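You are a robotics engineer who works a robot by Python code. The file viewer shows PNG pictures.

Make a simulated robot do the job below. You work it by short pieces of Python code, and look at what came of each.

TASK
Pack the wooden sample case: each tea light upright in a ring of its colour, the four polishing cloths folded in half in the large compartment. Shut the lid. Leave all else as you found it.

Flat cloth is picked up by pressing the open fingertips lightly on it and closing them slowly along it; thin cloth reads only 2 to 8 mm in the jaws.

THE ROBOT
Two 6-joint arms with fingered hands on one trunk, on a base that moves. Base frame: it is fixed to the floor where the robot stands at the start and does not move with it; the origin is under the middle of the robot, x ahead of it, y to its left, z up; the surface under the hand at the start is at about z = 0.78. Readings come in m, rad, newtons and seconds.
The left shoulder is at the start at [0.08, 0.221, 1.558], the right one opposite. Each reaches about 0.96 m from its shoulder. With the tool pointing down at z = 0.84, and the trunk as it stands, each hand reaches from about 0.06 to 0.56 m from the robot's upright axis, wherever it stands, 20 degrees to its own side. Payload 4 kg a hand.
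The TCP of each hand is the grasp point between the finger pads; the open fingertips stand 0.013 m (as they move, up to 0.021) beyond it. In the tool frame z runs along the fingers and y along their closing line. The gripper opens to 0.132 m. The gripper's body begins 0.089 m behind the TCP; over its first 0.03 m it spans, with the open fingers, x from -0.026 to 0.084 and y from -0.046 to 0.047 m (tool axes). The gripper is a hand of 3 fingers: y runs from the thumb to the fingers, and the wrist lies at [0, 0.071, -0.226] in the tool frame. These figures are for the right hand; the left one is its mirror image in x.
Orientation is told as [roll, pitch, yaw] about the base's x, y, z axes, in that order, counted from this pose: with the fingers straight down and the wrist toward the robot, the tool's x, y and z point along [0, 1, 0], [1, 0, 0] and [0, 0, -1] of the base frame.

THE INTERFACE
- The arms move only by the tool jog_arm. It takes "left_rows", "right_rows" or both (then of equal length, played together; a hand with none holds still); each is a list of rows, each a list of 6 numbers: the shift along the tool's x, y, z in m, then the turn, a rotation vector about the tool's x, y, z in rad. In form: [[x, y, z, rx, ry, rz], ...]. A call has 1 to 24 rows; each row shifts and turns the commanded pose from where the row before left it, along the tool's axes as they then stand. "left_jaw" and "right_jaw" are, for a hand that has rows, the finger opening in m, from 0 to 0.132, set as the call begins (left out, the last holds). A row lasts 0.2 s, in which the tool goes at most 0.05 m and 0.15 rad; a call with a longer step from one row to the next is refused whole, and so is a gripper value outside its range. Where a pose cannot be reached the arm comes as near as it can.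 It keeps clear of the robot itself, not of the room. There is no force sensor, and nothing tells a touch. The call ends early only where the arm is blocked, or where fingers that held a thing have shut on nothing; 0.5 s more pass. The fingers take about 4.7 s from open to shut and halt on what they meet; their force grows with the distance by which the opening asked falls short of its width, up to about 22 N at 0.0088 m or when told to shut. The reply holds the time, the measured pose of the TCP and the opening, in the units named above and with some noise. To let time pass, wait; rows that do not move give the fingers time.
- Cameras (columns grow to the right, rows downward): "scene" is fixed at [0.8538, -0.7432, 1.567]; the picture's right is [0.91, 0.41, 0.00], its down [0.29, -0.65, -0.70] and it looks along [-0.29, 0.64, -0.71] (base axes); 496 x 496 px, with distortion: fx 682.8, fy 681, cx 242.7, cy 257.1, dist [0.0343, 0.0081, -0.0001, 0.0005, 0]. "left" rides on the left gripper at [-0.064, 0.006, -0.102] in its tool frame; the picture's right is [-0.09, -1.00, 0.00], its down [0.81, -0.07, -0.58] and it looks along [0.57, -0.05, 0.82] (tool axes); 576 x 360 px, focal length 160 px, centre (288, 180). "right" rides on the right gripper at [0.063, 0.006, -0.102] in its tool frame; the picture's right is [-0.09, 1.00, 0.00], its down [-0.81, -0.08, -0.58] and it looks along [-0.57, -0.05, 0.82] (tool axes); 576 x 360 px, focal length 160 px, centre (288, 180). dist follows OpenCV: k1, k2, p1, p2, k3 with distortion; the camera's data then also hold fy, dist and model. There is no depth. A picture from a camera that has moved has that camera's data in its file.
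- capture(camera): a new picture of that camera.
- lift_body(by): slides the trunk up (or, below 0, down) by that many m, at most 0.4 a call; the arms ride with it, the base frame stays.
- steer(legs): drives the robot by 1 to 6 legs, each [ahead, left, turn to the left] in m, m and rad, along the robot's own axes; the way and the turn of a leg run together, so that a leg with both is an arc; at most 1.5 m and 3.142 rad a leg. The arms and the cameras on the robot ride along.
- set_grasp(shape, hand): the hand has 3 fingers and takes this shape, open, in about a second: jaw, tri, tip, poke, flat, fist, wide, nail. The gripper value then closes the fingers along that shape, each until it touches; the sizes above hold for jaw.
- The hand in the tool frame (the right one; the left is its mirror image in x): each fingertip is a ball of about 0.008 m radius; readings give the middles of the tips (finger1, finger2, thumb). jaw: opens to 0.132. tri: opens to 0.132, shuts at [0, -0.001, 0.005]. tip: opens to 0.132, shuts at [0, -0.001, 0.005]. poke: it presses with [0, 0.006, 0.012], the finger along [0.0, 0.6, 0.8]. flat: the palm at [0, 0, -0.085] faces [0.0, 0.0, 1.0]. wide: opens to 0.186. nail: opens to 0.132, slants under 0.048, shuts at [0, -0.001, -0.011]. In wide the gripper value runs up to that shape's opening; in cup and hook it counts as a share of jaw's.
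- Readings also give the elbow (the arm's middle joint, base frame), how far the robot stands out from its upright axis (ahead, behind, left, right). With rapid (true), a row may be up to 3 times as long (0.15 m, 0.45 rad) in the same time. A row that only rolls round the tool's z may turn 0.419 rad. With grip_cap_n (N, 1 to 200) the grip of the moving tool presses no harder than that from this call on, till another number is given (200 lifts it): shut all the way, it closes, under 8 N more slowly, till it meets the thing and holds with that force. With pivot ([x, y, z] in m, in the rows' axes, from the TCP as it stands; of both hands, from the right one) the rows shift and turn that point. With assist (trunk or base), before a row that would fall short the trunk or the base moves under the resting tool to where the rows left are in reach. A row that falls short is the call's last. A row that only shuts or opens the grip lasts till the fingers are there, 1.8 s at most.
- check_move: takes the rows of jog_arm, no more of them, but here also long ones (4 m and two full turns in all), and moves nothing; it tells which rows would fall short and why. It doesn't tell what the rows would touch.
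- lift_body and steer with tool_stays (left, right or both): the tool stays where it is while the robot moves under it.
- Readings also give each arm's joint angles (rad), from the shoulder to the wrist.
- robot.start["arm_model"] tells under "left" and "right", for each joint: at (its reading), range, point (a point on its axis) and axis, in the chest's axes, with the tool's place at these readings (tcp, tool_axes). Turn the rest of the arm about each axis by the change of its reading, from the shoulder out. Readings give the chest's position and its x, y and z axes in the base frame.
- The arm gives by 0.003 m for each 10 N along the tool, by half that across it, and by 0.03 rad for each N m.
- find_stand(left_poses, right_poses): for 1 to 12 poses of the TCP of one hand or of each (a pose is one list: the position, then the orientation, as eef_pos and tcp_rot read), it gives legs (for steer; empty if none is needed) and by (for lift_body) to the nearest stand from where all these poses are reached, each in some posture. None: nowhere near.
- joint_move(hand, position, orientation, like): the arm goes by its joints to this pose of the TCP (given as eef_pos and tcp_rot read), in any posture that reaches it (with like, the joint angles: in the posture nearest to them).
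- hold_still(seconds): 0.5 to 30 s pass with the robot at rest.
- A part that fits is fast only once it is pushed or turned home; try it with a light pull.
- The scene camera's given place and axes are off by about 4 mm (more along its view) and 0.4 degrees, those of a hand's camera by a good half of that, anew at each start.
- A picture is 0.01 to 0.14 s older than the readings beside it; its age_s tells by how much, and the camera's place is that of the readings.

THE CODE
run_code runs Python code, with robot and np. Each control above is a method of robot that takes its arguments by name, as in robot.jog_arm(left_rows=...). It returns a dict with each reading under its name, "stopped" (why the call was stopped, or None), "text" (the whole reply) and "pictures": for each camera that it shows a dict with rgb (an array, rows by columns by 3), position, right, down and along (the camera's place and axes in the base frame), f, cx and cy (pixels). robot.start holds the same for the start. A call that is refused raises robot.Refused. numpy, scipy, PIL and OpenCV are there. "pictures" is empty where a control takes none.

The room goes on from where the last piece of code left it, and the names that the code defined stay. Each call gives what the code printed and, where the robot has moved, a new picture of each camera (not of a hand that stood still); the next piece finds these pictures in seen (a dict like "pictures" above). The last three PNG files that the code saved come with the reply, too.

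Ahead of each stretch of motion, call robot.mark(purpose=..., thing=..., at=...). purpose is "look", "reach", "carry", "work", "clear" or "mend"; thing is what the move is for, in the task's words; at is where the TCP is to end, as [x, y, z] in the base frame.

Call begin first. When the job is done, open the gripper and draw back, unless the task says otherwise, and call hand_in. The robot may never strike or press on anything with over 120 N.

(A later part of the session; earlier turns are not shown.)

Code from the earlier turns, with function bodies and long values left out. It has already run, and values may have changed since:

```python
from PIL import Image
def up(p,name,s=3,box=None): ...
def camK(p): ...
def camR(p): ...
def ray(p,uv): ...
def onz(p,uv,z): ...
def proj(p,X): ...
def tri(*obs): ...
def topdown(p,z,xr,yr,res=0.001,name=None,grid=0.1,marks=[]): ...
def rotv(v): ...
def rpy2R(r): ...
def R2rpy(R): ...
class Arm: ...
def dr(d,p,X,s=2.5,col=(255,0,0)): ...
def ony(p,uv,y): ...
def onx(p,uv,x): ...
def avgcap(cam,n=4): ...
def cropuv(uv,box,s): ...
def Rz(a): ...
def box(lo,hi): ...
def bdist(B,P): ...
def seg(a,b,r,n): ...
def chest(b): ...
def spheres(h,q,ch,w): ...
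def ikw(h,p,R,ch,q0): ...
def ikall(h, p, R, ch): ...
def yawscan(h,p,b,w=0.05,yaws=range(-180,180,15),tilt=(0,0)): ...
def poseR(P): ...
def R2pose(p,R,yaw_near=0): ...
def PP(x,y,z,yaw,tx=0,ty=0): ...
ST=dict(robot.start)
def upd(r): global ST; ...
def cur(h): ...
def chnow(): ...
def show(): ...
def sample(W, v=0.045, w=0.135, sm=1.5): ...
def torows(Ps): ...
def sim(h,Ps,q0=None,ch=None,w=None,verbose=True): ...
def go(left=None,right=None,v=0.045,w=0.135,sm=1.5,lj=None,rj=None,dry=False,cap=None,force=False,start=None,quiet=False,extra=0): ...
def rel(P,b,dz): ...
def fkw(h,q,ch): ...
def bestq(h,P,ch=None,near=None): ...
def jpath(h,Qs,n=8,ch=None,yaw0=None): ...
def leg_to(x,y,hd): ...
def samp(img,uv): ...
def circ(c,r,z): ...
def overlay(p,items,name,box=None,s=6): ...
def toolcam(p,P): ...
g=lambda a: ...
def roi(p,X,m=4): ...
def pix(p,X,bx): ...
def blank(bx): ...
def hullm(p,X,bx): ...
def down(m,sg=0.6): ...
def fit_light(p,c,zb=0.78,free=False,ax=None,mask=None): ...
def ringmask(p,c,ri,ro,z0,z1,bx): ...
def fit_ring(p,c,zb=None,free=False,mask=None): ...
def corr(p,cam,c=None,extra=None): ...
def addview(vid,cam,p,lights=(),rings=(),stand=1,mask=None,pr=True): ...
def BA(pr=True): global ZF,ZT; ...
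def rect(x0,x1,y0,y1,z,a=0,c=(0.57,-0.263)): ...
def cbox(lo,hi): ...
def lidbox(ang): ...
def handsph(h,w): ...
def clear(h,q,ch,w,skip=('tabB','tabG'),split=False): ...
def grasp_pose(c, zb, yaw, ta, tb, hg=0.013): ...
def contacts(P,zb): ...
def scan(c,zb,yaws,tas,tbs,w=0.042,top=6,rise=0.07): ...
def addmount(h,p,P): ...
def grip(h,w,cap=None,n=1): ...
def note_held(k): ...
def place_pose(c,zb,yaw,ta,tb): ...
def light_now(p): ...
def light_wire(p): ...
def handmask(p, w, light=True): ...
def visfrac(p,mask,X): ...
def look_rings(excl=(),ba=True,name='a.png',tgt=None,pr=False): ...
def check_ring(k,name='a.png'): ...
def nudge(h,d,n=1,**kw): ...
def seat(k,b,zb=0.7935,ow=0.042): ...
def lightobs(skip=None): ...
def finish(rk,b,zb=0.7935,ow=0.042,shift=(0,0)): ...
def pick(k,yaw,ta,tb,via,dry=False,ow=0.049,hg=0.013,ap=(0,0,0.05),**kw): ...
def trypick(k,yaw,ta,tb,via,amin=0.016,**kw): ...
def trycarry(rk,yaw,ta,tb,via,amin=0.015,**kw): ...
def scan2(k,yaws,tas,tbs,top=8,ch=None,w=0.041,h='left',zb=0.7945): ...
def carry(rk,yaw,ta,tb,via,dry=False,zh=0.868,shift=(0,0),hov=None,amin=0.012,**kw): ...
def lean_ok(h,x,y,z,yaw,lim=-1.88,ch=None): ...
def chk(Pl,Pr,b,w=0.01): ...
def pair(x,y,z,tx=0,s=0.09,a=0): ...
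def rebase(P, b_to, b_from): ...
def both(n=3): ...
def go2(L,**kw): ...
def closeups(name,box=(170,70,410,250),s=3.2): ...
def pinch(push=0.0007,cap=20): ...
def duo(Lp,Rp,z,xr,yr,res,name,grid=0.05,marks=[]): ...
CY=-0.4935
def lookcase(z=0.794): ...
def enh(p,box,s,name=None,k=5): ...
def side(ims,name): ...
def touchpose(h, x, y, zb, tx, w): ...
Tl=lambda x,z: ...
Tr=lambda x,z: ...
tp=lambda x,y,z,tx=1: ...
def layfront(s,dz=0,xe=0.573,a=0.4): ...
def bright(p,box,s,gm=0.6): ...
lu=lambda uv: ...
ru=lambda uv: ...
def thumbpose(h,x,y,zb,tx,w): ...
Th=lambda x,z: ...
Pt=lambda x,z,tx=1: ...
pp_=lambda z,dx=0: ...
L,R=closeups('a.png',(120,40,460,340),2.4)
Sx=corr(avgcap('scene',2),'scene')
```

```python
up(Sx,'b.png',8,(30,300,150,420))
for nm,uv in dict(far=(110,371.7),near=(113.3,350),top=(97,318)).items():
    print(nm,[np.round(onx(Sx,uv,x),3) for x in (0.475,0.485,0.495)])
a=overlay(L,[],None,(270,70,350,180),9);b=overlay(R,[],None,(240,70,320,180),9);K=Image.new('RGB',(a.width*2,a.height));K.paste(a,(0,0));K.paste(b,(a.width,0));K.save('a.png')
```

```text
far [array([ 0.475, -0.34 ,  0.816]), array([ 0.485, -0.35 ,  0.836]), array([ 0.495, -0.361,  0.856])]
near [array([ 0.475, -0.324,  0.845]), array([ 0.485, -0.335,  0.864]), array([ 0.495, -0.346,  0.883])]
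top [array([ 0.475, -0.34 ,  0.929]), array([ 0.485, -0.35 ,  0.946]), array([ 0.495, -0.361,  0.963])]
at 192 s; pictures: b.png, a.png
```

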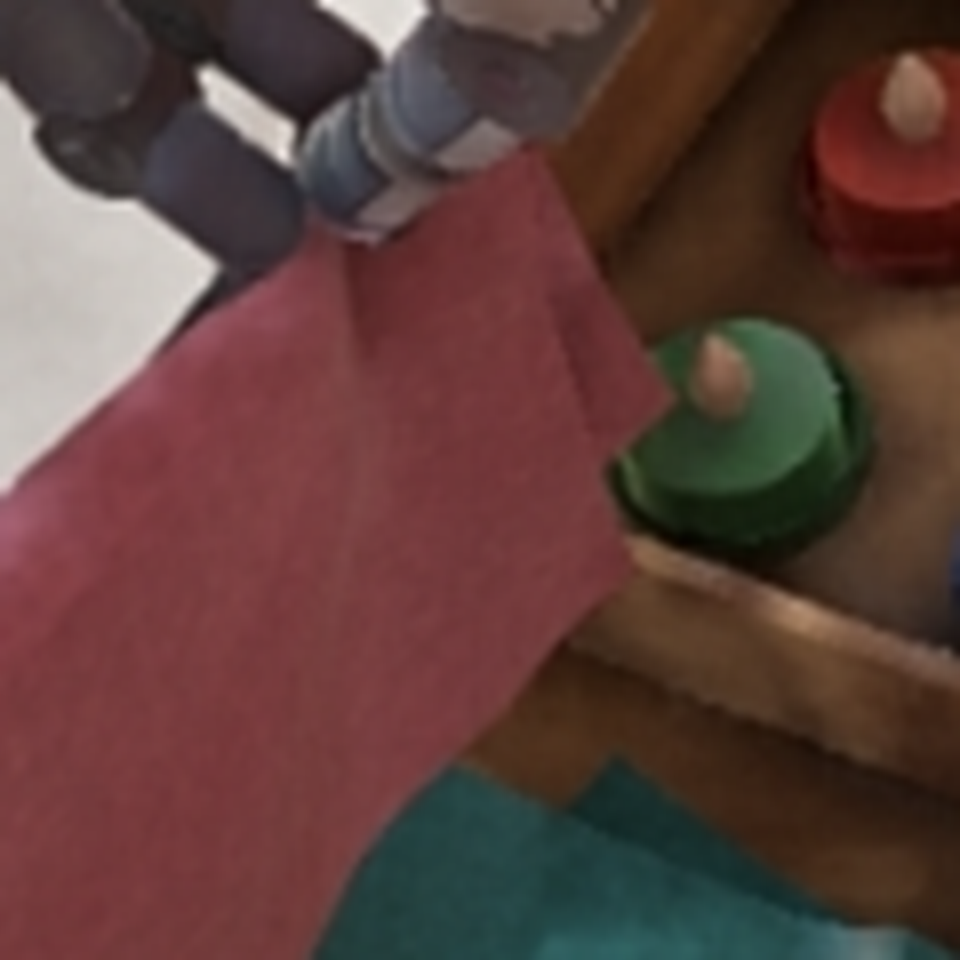

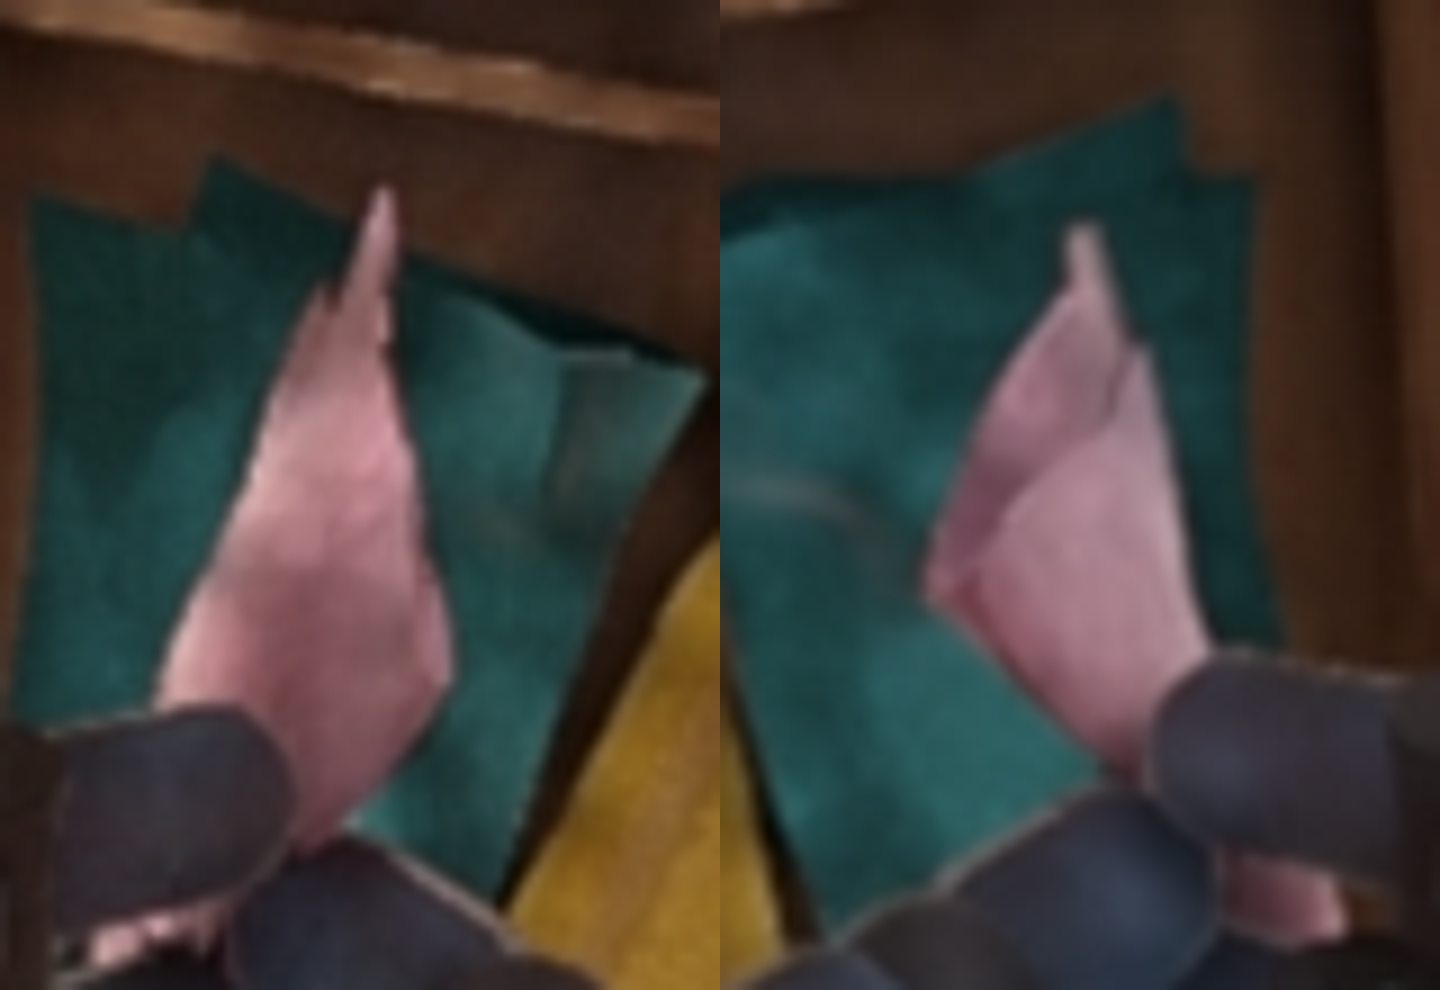

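```python
print(tri((Sx,(114,350)),(L,(312.5,90.6))))
print(tri((Sx,(109.5,370)),(L,(305.8,101.5))))
print(tri((Sx,(96,318.5)),(L,(320,144))))
for P in layfront(0.089,0.010): print(np.round(P[0],3))
Ps=go2(layfront(0.089,0.010),v=[0.025,0.018,0.016,0.018,0.015],w=0.07,sm=3,dry=True)
```

```text
(array([ 0.5008, -0.3511,  0.8925]), [0.0004, 0.0004])
(array([ 0.4987, -0.3662,  0.8682]), [0.0005, 0.0005])
(array([ 0.5057, -0.3761,  0.9837]), [0.001, 0.001])
[ 0.456 -0.405  0.97  -3.065  0.105  0.001]
[ 0.442 -0.405  0.935 -3.065  0.175  0.001]
[ 0.466 -0.405  0.916 -3.065  0.244  0.002]
[ 0.539 -0.405  0.852 -3.065  0.454  0.003]
[ 0.572 -0.405  0.825 -3.065  0.524  0.004]
 sim left: rows 17 err 0.0002 margin (0.214, 3, 1) dq 0.09 arm (0.067, 'lid', 48, 17) fingers (0.0433, 'div', 16, 17) qend [-0.31  0.28  0.    1.39 -0.1  -1.52 -2.76]
 sim right: rows 17 err 0.0002 margin (0.166, 6, 17) dq 0.09 arm (0.0555, 'cR', 48, 17) fingers (0.0422, 'cR', 0, 16) qend [-0.26  0.27  0.    1.41 -0.09 -1.52 -2.84]
at 192 s; pictures: none, as the robot has not moved
```

```python
r=go2(layfront(0.089,0.009),v=[0.025,0.018,0.016,0.018,0.015],w=0.07,sm=3);show()
L,R,Sx=lookcase(0.805)
```

```text
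sim left: rows 17 err 0.0000 margin (0.214, 3, 1) dq 0.09 arm (0.0667, 'cB', 48, 17) fingers (0.0433, 'div', 16, 17) qend [-0.31  0.28  0.    1.38 -0.1  -1.52 -2.76]
 sim right: rows 17 err 0.0002 margin (0.166, 6, 17) dq 0.09 arm (0.0548, 'cR', 48, 17) fingers (0.0422, 'cR', 0, 16) qend [-0.26  0.27  0.    1.41 -0.09 -1.52 -2.84]
  off left [-0.3  1.  -0.4 -2.4 -0.1 -2.9]
  off right [ 0.3  0.8  0.1  1.2  1.6 -2.5]
t 196.0 stopped None base [0.0848, -0.479, -0.001] chest [0.0857, -0.4775, 1.4103]
  left [ 0.5721 -0.4035  0.8236] [-175.7   30.     0. ] w 0.0052 q [-0.32  0.28  0.    1.39 -0.1  -1.52 -2.76]
  right [ 0.5739 -0.5817  0.8241] [176.5  30.1   0.1] w 0.0 q [-0.26  0.26  0.    1.42 -0.08 -1.52 -2.84]
at 196 s; pictures: scene, right, left, a.png, b.png
```

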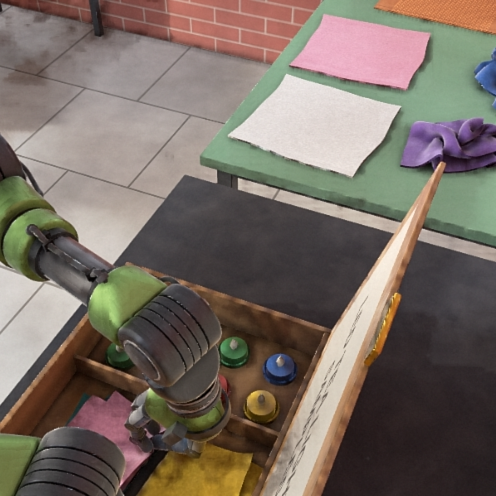

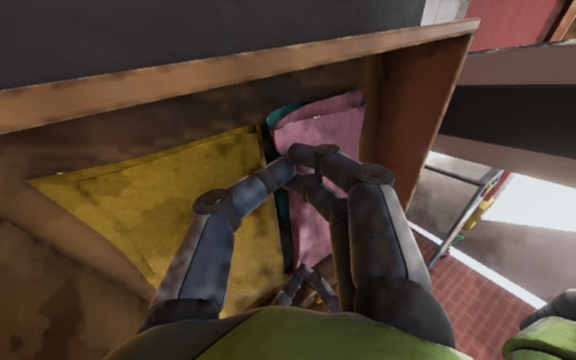

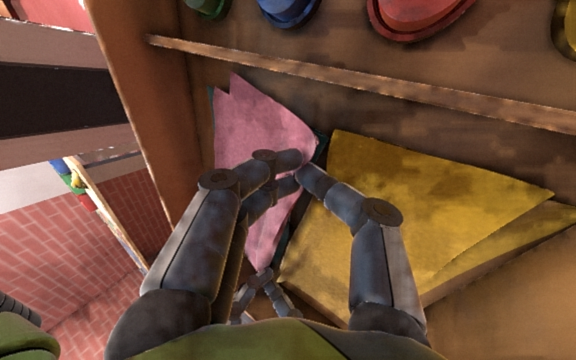

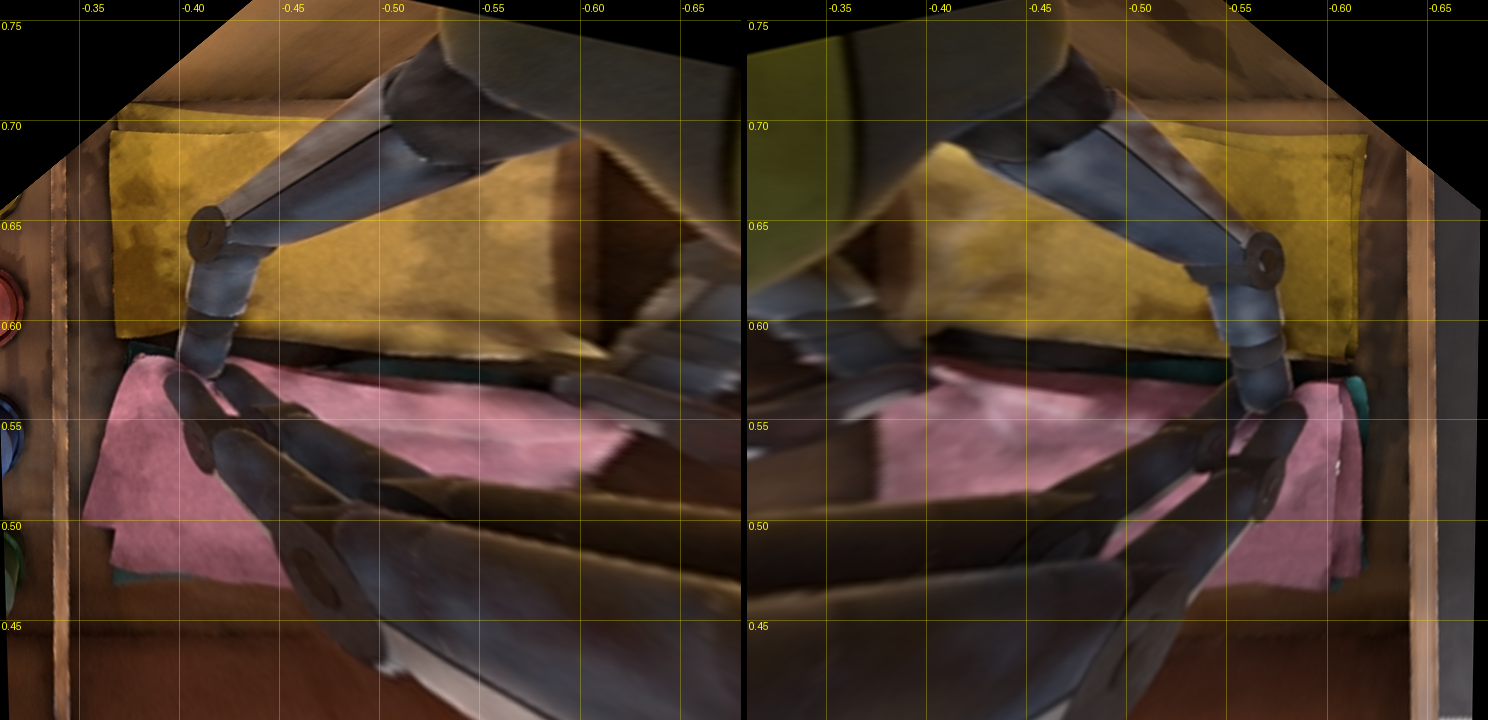

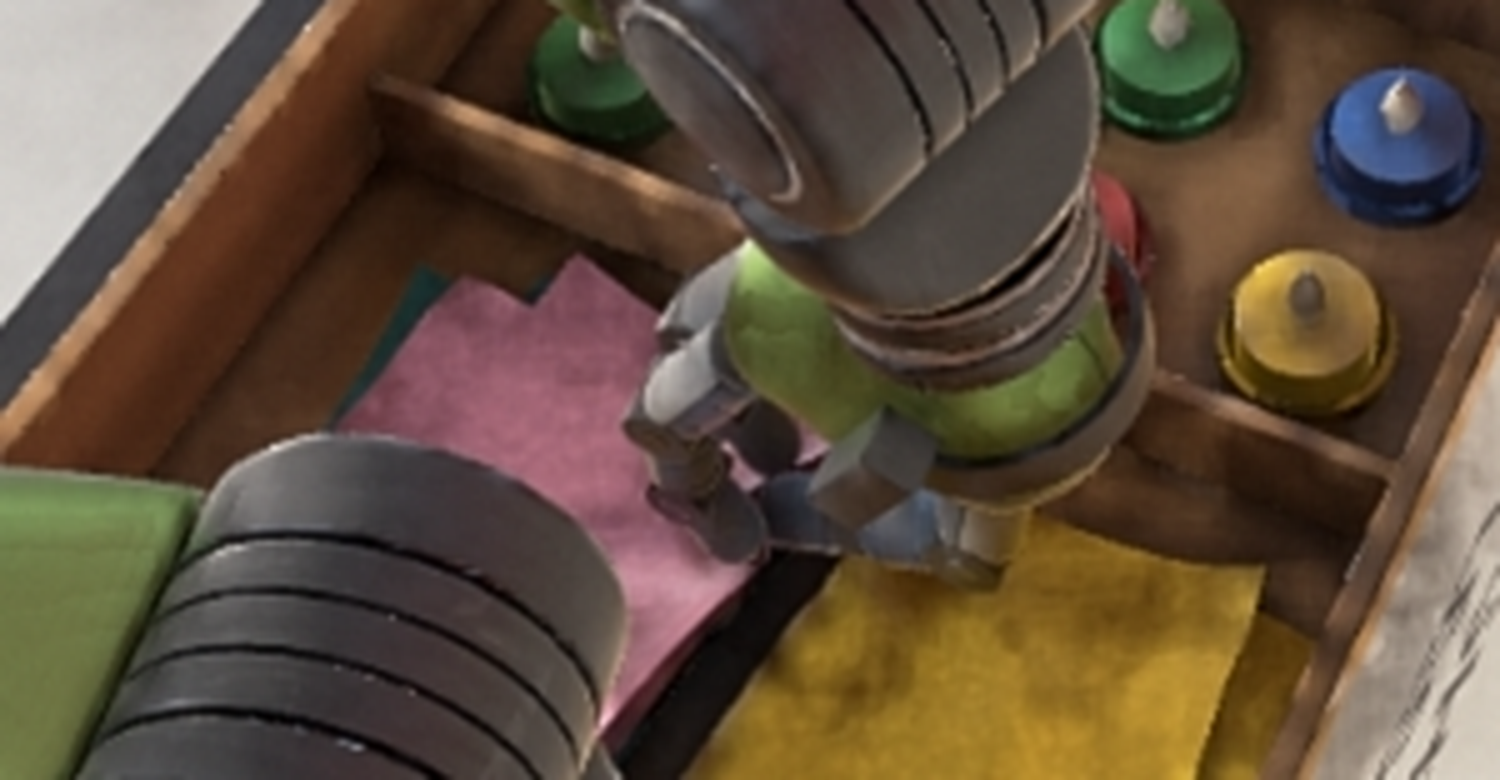

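```python
robot.mark(purpose="clear",thing="pink polishing cloth",at=[0.56,-0.49,0.93])
grip('both',0.026)
r=go2([pair(0.586,CY,0.848,28,0.089,0.4),pair(0.565,CY,0.93,5,0.089,0.4)],v=[0.015,0.025],w=0.09,sm=2);show()
L,R,Sx=lookcase(0.805)
```

```text
grip [0.0255, 0.0263] None 197.0
 sim left: rows 9 err 0.0001 margin (0.237, 6, 3) dq 0.12 arm (0.0657, 'lid', 48, 2) fingers (0.0436, 'div', 16, 0) qend [-0.41  0.06  0.    1.99 -0.28 -1.5  -2.72]
 sim right: rows 9 err 0.0001 margin (0.161, 6, 3) dq 0.12 arm (0.0549, 'cR', 48, 0) fingers (0.0432, 'cR', 0, 3) qend [-0.33  0.04  0.    2.01 -0.23 -1.49 -2.8 ]
  off left [ 0.5  0.6  0.2 -2.3  3.7  3.2]
  off right [-0.1  0.7  0.7 -1.5  0.   0.8]
t 199.4 stopped None base [0.0848, -0.4791, -0.001] chest [0.0849, -0.4775, 1.4103]
  left [ 0.5649 -0.4039  0.9302] [-175.7    5.2    0.2] w 0.0255 q [-0.4   0.06  0.    1.99 -0.27 -1.5  -2.72]
  right [ 0.5655 -0.5818  0.9307] [176.3   5.    0.1] w 0.0265 q [-0.34  0.04  0.    2.02 -0.23 -1.48 -2.79]
at 199 s; pictures: scene, right, left, a.png, b.png
```

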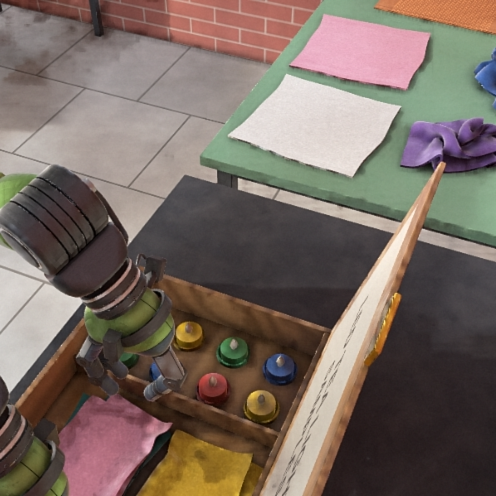

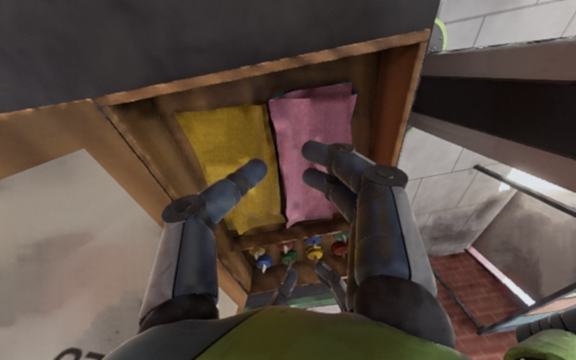

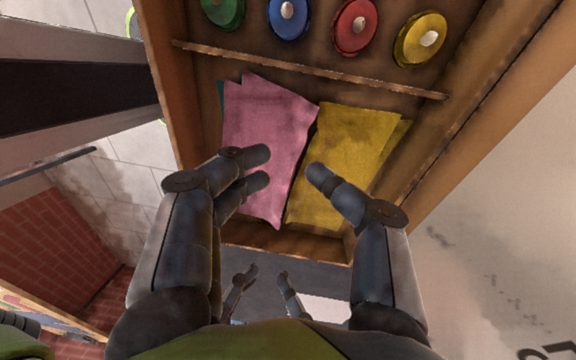

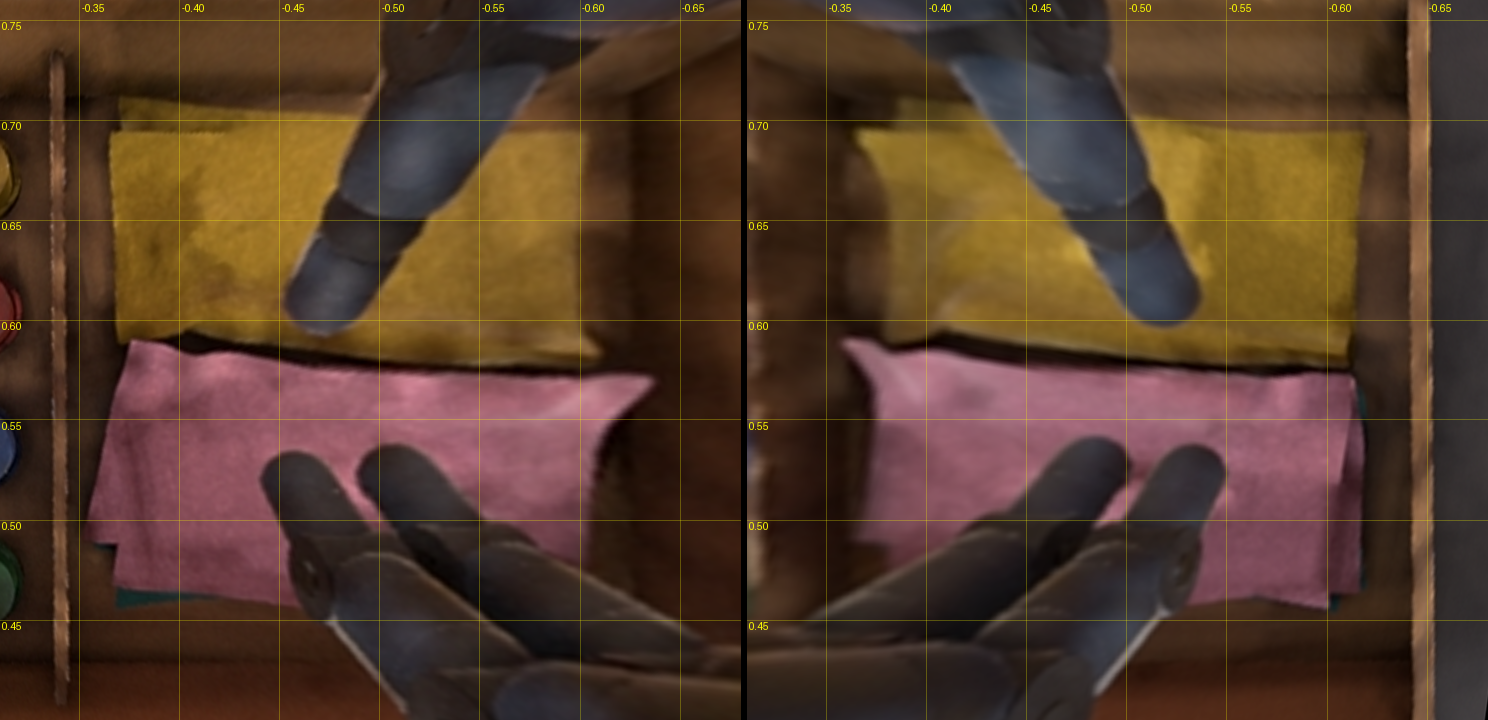

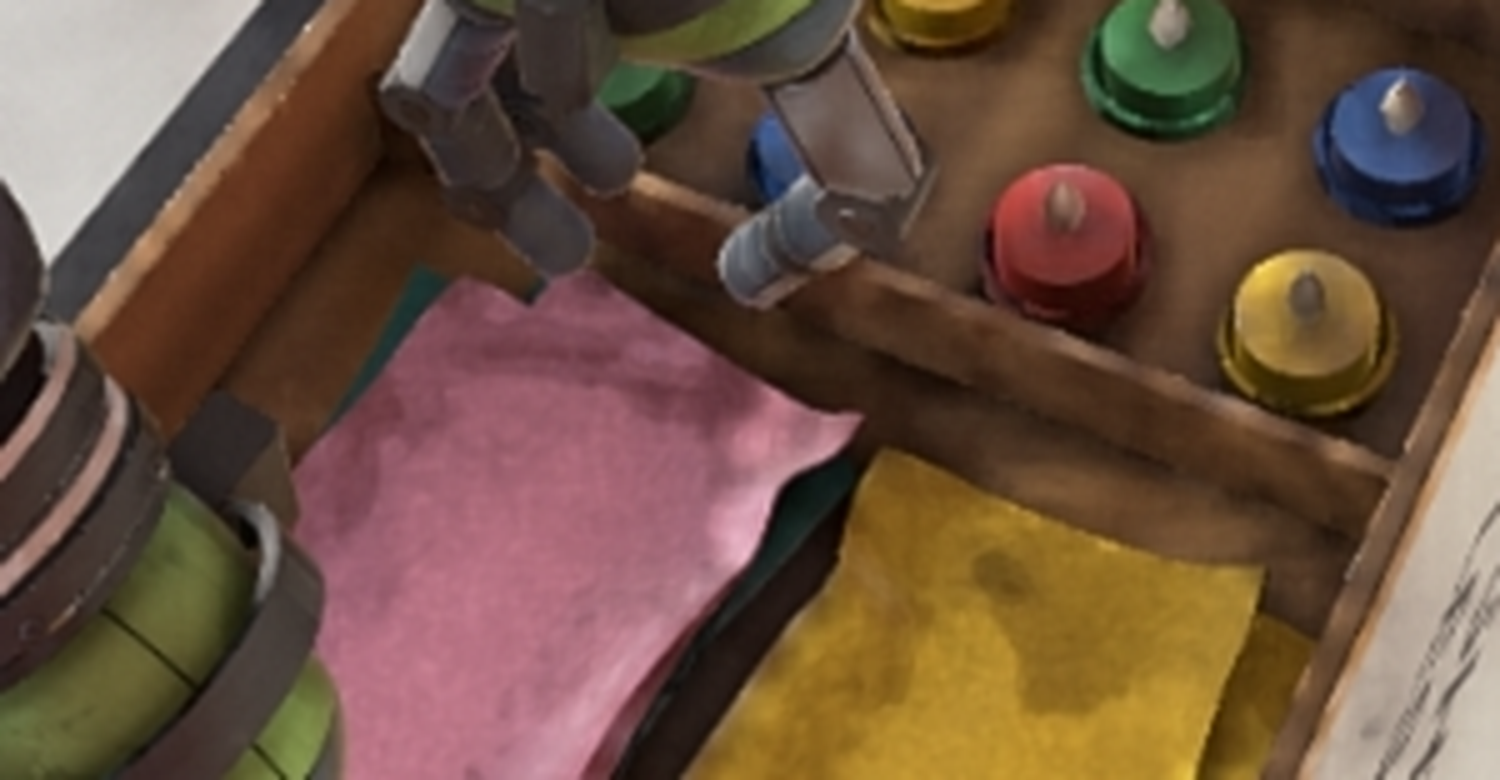

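```python
for cz in (1.41,1.35,1.30):
  for tx in (1,-8,-15):
    ch=chest((0.135,-1.122,0,cz));d=np.array([0.05,-0.643,cz-1.41,0,0,0])
    W={h:[cur(h)+d]+[p[i] for p in [pair(0.78,-1.128,0.88,tx,0.09,1.7),pair(0.804,-1.128,0.83,tx,0.09,1.7),pair(0.804,-1.128,0.7935,tx,0.09,1.7),pair(0.79,-1.128,0.9,tx,0.09,1.0),pair(0.66,-1.128,1.0,-10,0.09,0.4)]] for i,h in enumerate(('left','right'))}
    Ps=sample(W,0.04,0.1,1.5);print(cz,tx)
    for h in W: sim(h,Ps[h],ch=ch,w=0.044)
```

```text
1.41 1
 sim left: rows 15 err 0.0002 margin (0.239, 6, 11) dq 0.19 arm (0.1145, 'tabB', 48, 7) fingers (0.1462, 'wall', 45, 7) qend [-0.4   0.08  0.    2.12 -0.35 -1.4  -2.75]
 sim right: rows 15 err 0.0002 margin (0.178, 6, 5) dq 0.19 arm (0.1145, 'tabB', 48, 7) fingers (0.1407, 'wall', 45, 7) qend [-0.36  0.07  0.    2.13 -0.32 -1.39 -2.79]
1.41 -8
 sim left: rows 15 err 0.0002 margin (0.251, 6, 15) dq 0.16 arm (0.1114, 'tabB', 50, 7) fingers (0.155, 'wall', 45, 7) qend [-0.4   0.08  0.    2.12 -0.35 -1.4  -2.75]
 sim right: rows 15 err 0.0002 margin (0.204, 6, 2) dq 0.16 arm (0.1114, 'tabB', 50, 7) fingers (0.1495, 'wall', 45, 7) qend [-0.36  0.07  0.    2.13 -0.32 -1.39 -2.79]
1.41 -15
 sim left: rows 15 err 0.0002 margin (0.251, 6, 15) dq 0.15 arm (0.1066, 'tabB', 50, 7) fingers (0.1626, 'wall', 45, 7) qend [-0.4   0.08  0.    2.12 -0.35 -1.4  -2.75]
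 sim right: rows 15 err 0.0002 margin (0.209, 6, 1) dq 0.16 arm (0.1066, 'tabB', 50, 7) fingers (0.1571, 'wall', 45, 7) qend [-0.36  0.07  0.    2.13 -0.32 -1.39 -2.79]
1.35 1
 sim left: rows 15 err 0.0001 margin (0.188, 6, 15) dq 0.17 arm (0.1127, 'tabB', 48, 7) fingers (0.1461, 'wall', 45, 7) qend [-0.4   0.18  0.    2.2  -0.35 -1.57 -2.81]
 sim right: rows 15 err 0.0001 margin (0.145, 6, 11) dq 0.18 arm (0.1127, 'tabB', 48, 7) fingers (0.1406, 'wall', 45, 7) qend [-0.36  0.17  0.    2.22 -0.31 -1.56 -2.85]
1.35 -8
 sim left: rows 15 err 0.0002 margin (0.188, 6, 15) dq 0.14 arm (0.1095, 'tabB', 50, 7) fingers (0.1549, 'wall', 45, 7) qend [-0.4   0.18  0.    2.2  -0.35 -1.57 -2.81]
 sim right: rows 15 err 0.0002 margin (0.155, 6, 15) dq 0.15 arm (0.1095, 'tabB', 50, 7) fingers (0.1494, 'wall', 45, 7) qend [-0.36  0.17  0.    2.22 -0.31 -1.56 -2.85]
1.35 -15
 sim left: rows 15 err 0.0002 margin (0.188, 6, 15) dq 0.13 arm (0.1048, 'tabB', 50, 7) fingers (0.1624, 'wall', 45, 7) qend [-0.4   0.18  0.    2.2  -0.35 -1.57 -2.81]
 sim right: rows 15 err 0.0002 margin (0.155, 6, 15) dq 0.13 arm (0.1048, 'tabB', 50, 7) fingers (0.1569, 'wall', 45, 7) qend [-0.36  0.17  0.    2.22 -0.31 -1.56 -2.85]
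1.3 1
 sim left: rows 16 err 0.0002 margin (0.135, 6, 16) dq 0.16 arm (0.101, 'tabB', 73, 2) fingers (0.1465, 'wall', 45, 8) qend [-0.4   0.29  0.    2.25 -0.35 -1.71 -2.87]
 sim right: rows 16 err 0.0002 margin (0.107, 6, 16) dq 0.16 arm (0.1006, 'tabB', 73, 2) fingers (0.1412, 'wall', 45, 8) qend [-0.36  0.28  0.    2.26 -0.32 -1.71 -2.89]
1.3 -8
 sim left: rows 16 err 0.0002 margin (0.135, 6, 16) dq 0.13 arm (0.1014, 'tabB', 73, 2) fingers (0.1553, 'wall', 45, 8) qend [-0.4   0.29  0.    2.25 -0.35 -1.71 -2.87]
 sim right: rows 16 err 0.0001 margin (0.107, 6, 16) dq 0.13 arm (0.1009, 'tabB', 73, 3) fingers (0.15, 'wall', 45, 8) qend [-0.36  0.28  0.    2.26 -0.32 -1.71 -2.89]
1.3 -15
 sim left: rows 16 err 0.0001 margin (0.135, 6, 16) dq 0.12 arm (0.101, 'tabB', 73, 3) fingers (0.1629, 'wall', 45, 8) qend [-0.4   0.29  0.    2.25 -0.35 -1.71 -2.87]
 sim right: rows 16 err 0.0001 margin (0.107, 6, 16) dq 0.12 arm (0.1005, 'tabB', 73, 3) fingers (0.1575, 'wall', 45, 8) qend [-0.36  0.28  0.    2.26 -0.32 -1.71 -2.89]
at 199 s; pictures: none, as the robot has not moved
```

```python
robot.mark(purpose="reach",thing="white polishing cloth",at=[0.804,-1.128,0.794])
r=upd(robot.steer(legs=[leg_to(0.13,-1.122,0.0)]));show()
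if not r['stopped']:
    r=go2([pair(0.76,-1.128,0.895,1,0.09,1.5),pair(0.802,-1.128,0.85,1,0.09,1.7)],v=[0.04,0.025],w=0.09,sm=2,lj=0.044,rj=0.044);show()
    L,R=both(2);duo(L,R,0.782,(0.64,0.99),(-1.30,-0.95),0.0005,'a.png')
```

```text
t 203.1 stopped None base [0.1294, -1.1048, -0.003] chest [0.1287, -1.1034, 1.4103]
  left [ 0.609  -1.0322  0.9301] [-176.     5.3    0.3] w 0.0255 q [-0.4   0.06  0.    1.99 -0.27 -1.5  -2.72]
  right [ 0.6088 -1.2102  0.9306] [176.    5.1   0. ] w 0.0265 q [-0.34  0.04  0.    2.02 -0.23 -1.48 -2.79]
 sim left: rows 9 err 0.0001 margin (0.276, 6, 2) dq 0.13 arm (0.1507, 'tabB', 48, 9) fingers (0.1476, 'wall', 45, 9) qend [-0.29  0.48  0.    1.16 -0.29 -1.01 -2.67]
 sim right: rows 9 err 0.0001 margin (0.141, 6, 6) dq 0.13 arm (0.1507, 'tabB', 48, 9) fingers (0.142, 'wall', 45, 9) qend [-0.21  0.46  0.    1.18 -0.18 -0.99 -2.85]
  off left [ 0.1 -0.5 -0.2  0.1 -1.3 -0.9]
  off right [ 0.1 -0.2 -0.6 -3.4  1.6  0.7]
t 205.5 stopped None base [0.1294, -1.105, -0.003] chest [0.1299, -1.1045, 1.4103]
  left [ 0.7994 -1.0385  0.8498] [-174.3    0.9   -0. ] w 0.0432 q [-0.29  0.47  0.    1.17 -0.3  -1.01 -2.67]
  right [ 0.8048 -1.2182  0.8494] [177.5   1.1   0.1] w 0.0439 q [-0.21  0.45  0.    1.19 -0.19 -0.99 -2.84]
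at 206 s; pictures: scene, right, left, a.png
```

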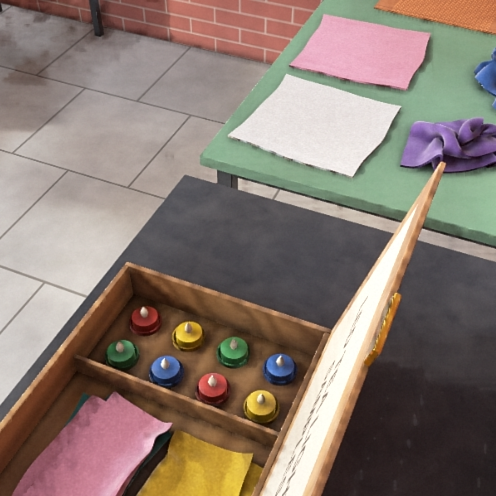

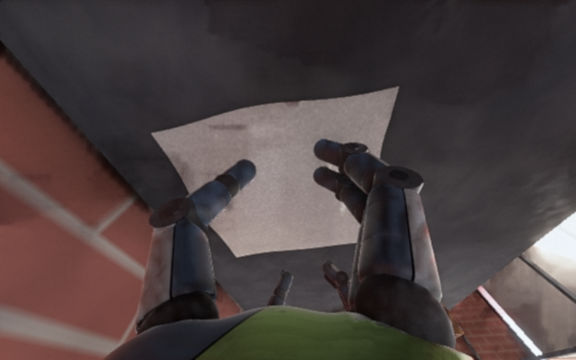

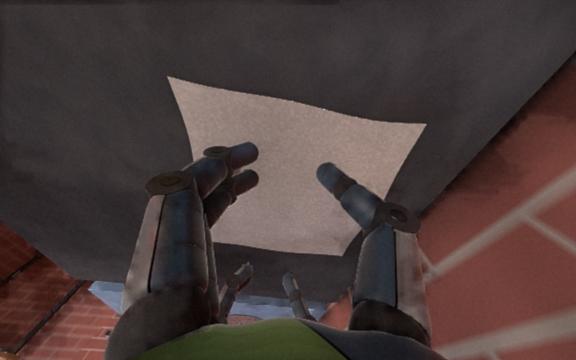

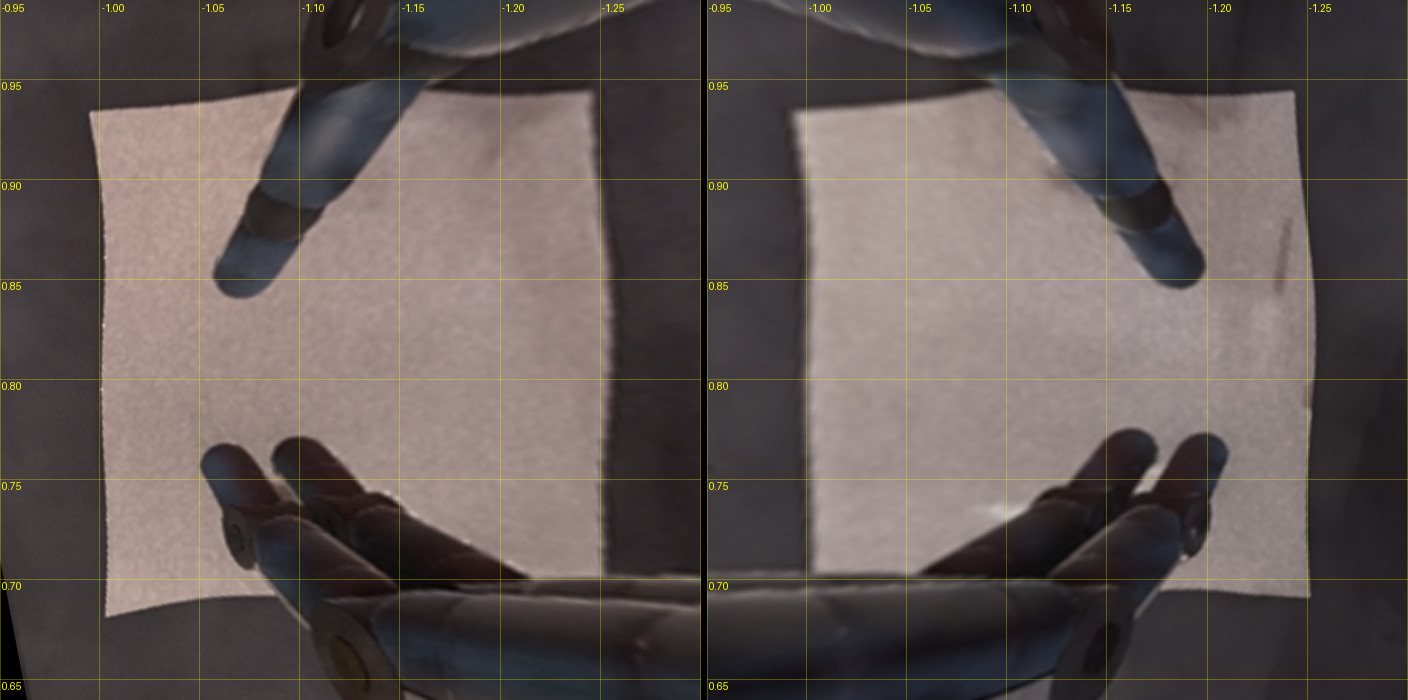

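```python
r=go2([pair(0.803,-1.1275,0.81,1,0.09,1.7),pair(0.803,-1.1275,0.7935,1,0.09,1.7)],v=[0.02,0.006],w=0.05,sm=1);show()
L,R=closeups('a.png')
```

```text
sim left: rows 6 err 0.0002 margin (0.342, 6, 1) dq 0.07 arm (0.0942, 'tabB', 48, 6) fingers (0.1465, 'wall', 45, 3) qend [-0.29  0.5   0.    0.95 -0.33 -0.84 -2.6 ]
 sim right: rows 6 err 0.0002 margin (0.164, 6, 1) dq 0.07 arm (0.0942, 'tabB', 48, 6) fingers (0.1409, 'wall', 45, 3) qend [-0.21  0.49  0.    0.97 -0.21 -0.81 -2.8 ]
  off left [ 0.3 -0.1  2.1  0.1 -7.3 -1.5]
  off right [-0.3  0.1  1.5  6.5 -0.5 -1.1]
t 207.1 stopped None base [0.1294, -1.105, -0.003] chest [0.1293, -1.1045, 1.4104]
  left [ 0.8006 -1.0376  0.7956] [-174.3    0.6   -0.1] w 0.0432 q [-0.29  0.49  0.    0.97 -0.34 -0.84 -2.6 ]
  right [ 0.8054 -1.2174  0.795 ] [178.1   1.   -0. ] w 0.0442 q [-0.21  0.48  0.    0.99 -0.21 -0.81 -2.81]
at 207 s; pictures: scene, right, left, a.png
```

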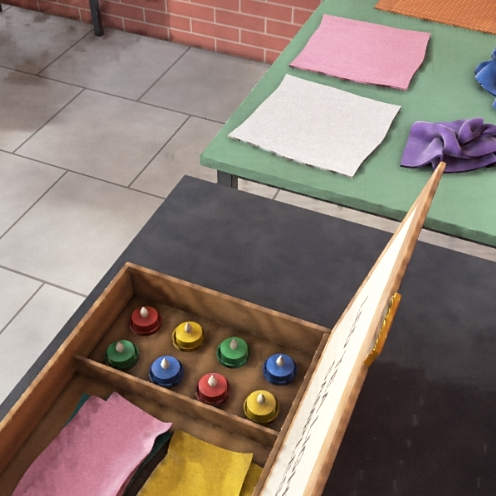

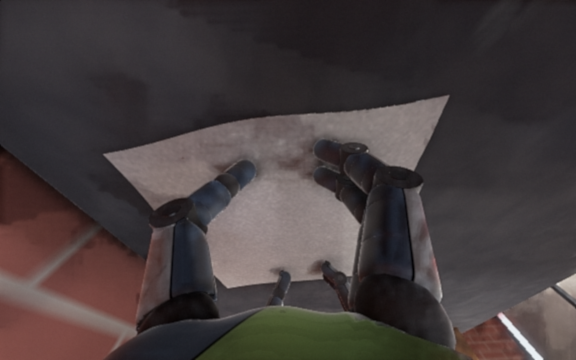

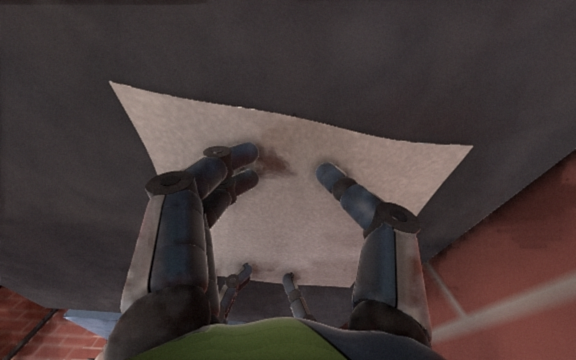

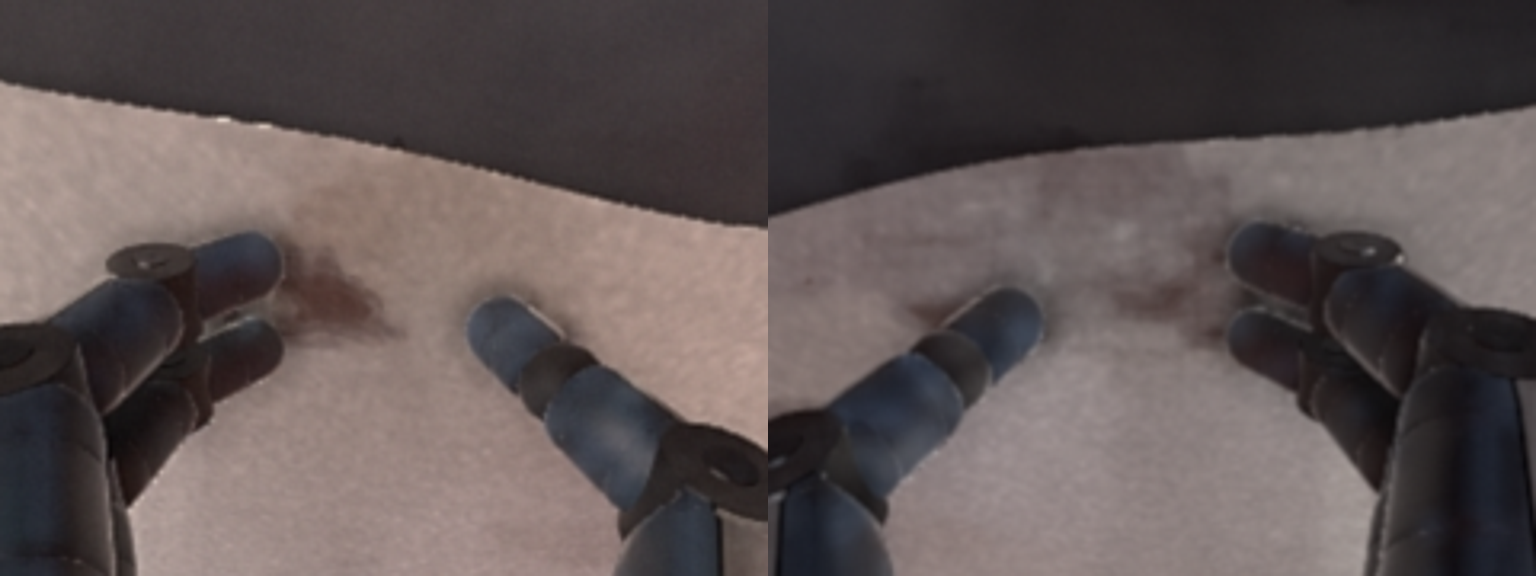

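```python
pinch()
L,R=closeups('b.png');duo(L,R,0.782,(0.64,0.99),(-1.30,-0.95),0.0005,'a.png')
```

```text
t 212.0 stopped None base [0.1295, -1.105, -0.003] chest [0.1291, -1.1042, 1.4103]
  left [ 0.8014 -1.0372  0.7951] [-174.3    0.6   -0.1] w 0.0 q [-0.29  0.49  0.    0.96 -0.34 -0.84 -2.6 ]
  right [ 0.8061 -1.2169  0.7958] [178.1   1.   -0. ] w 0.0016 q [-0.21  0.48  0.    0.99 -0.21 -0.81 -2.81]
at 212 s; pictures: scene, right, left, b.png, a.png
```

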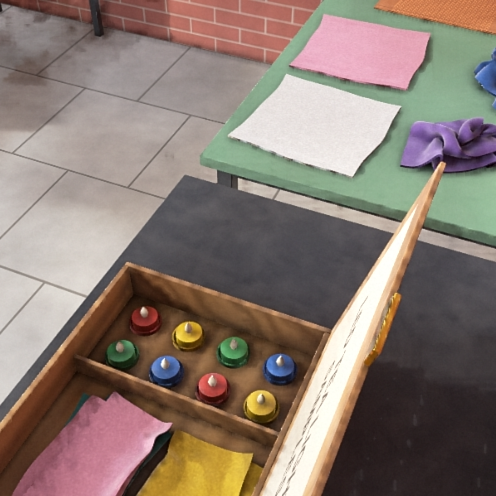

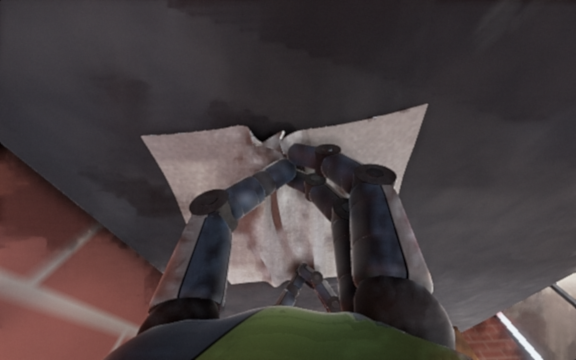

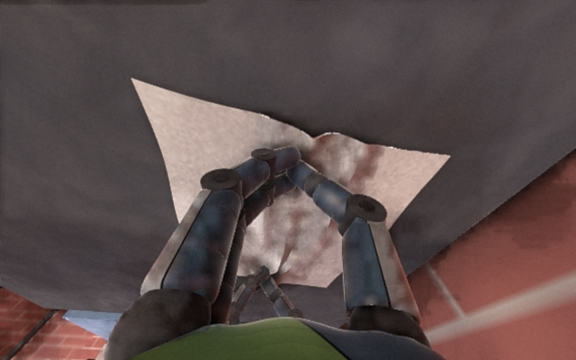

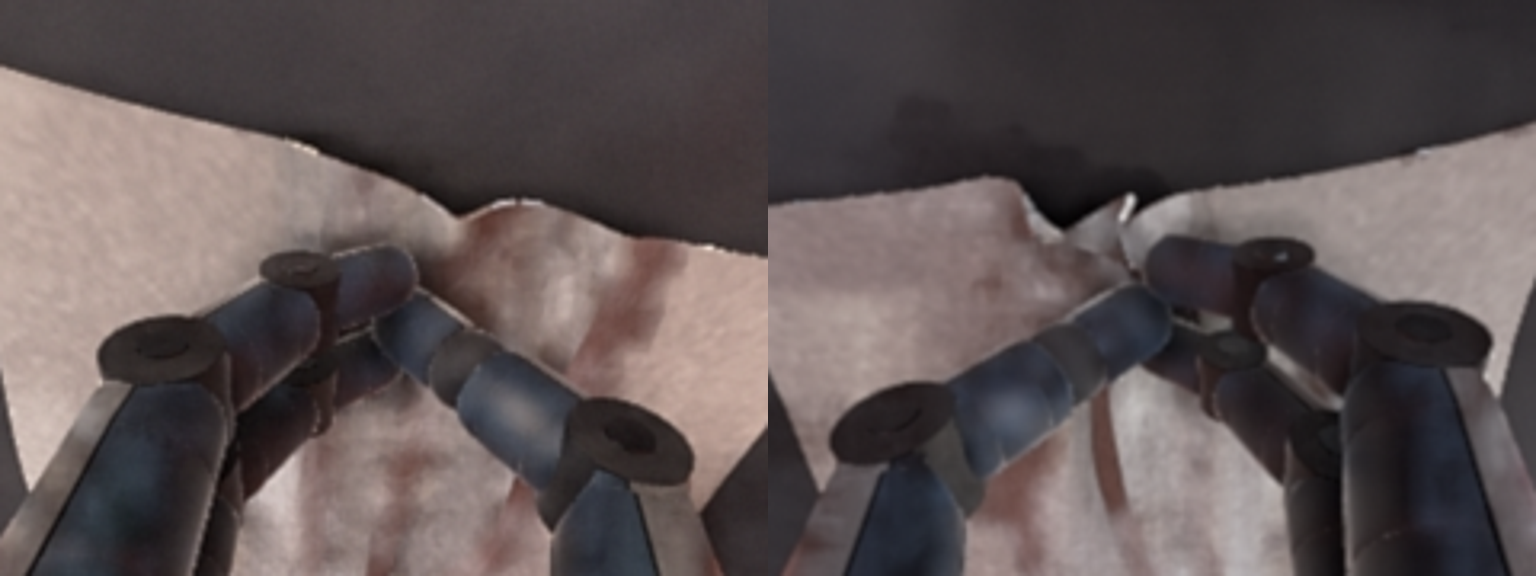

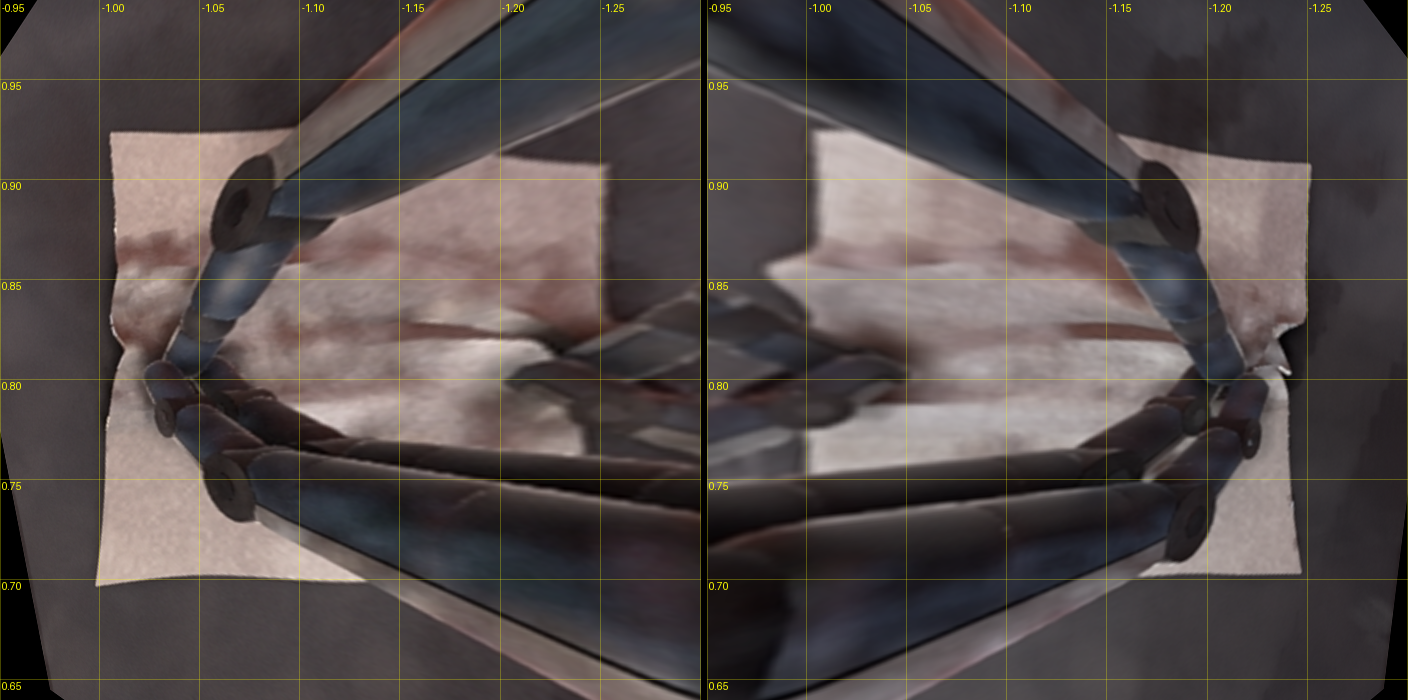

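```python
print(ST['left_fingertips'],ST['right_fingertips'])
L,R=both(4)
a=overlay(L,[],None,(245,115,365,215),6.5);b=overlay(R,[],None,(220,235,350,315),6.5)
K=Image.new('RGB',(a.width+b.width,a.height));K.paste(a,(0,0));K.paste(b,(a.width,0));K.save('a.png')
a=overlay(R,[],None,(230,115,350,215),6.5);b=overlay(L,[],None,(220,235,350,315),6.5)
K=Image.new('RGB',(a.width+b.width,a.height));K.paste(a,(0,0));K.paste(b,(a.width,0));K.save('b.png')
```

```text
[[-0.0117, -0.0009, 0.0053], [0.0121, -0.0005, 0.0051], [-0.0004, -0.0069, 0.0042]] [[0.0127, 0.0109, 0.0018], [-0.0118, 0.0049, 0.0059], [-0.0003, 0.0002, -0.0002]]
at 212 s; pictures: a.png, b.png
```

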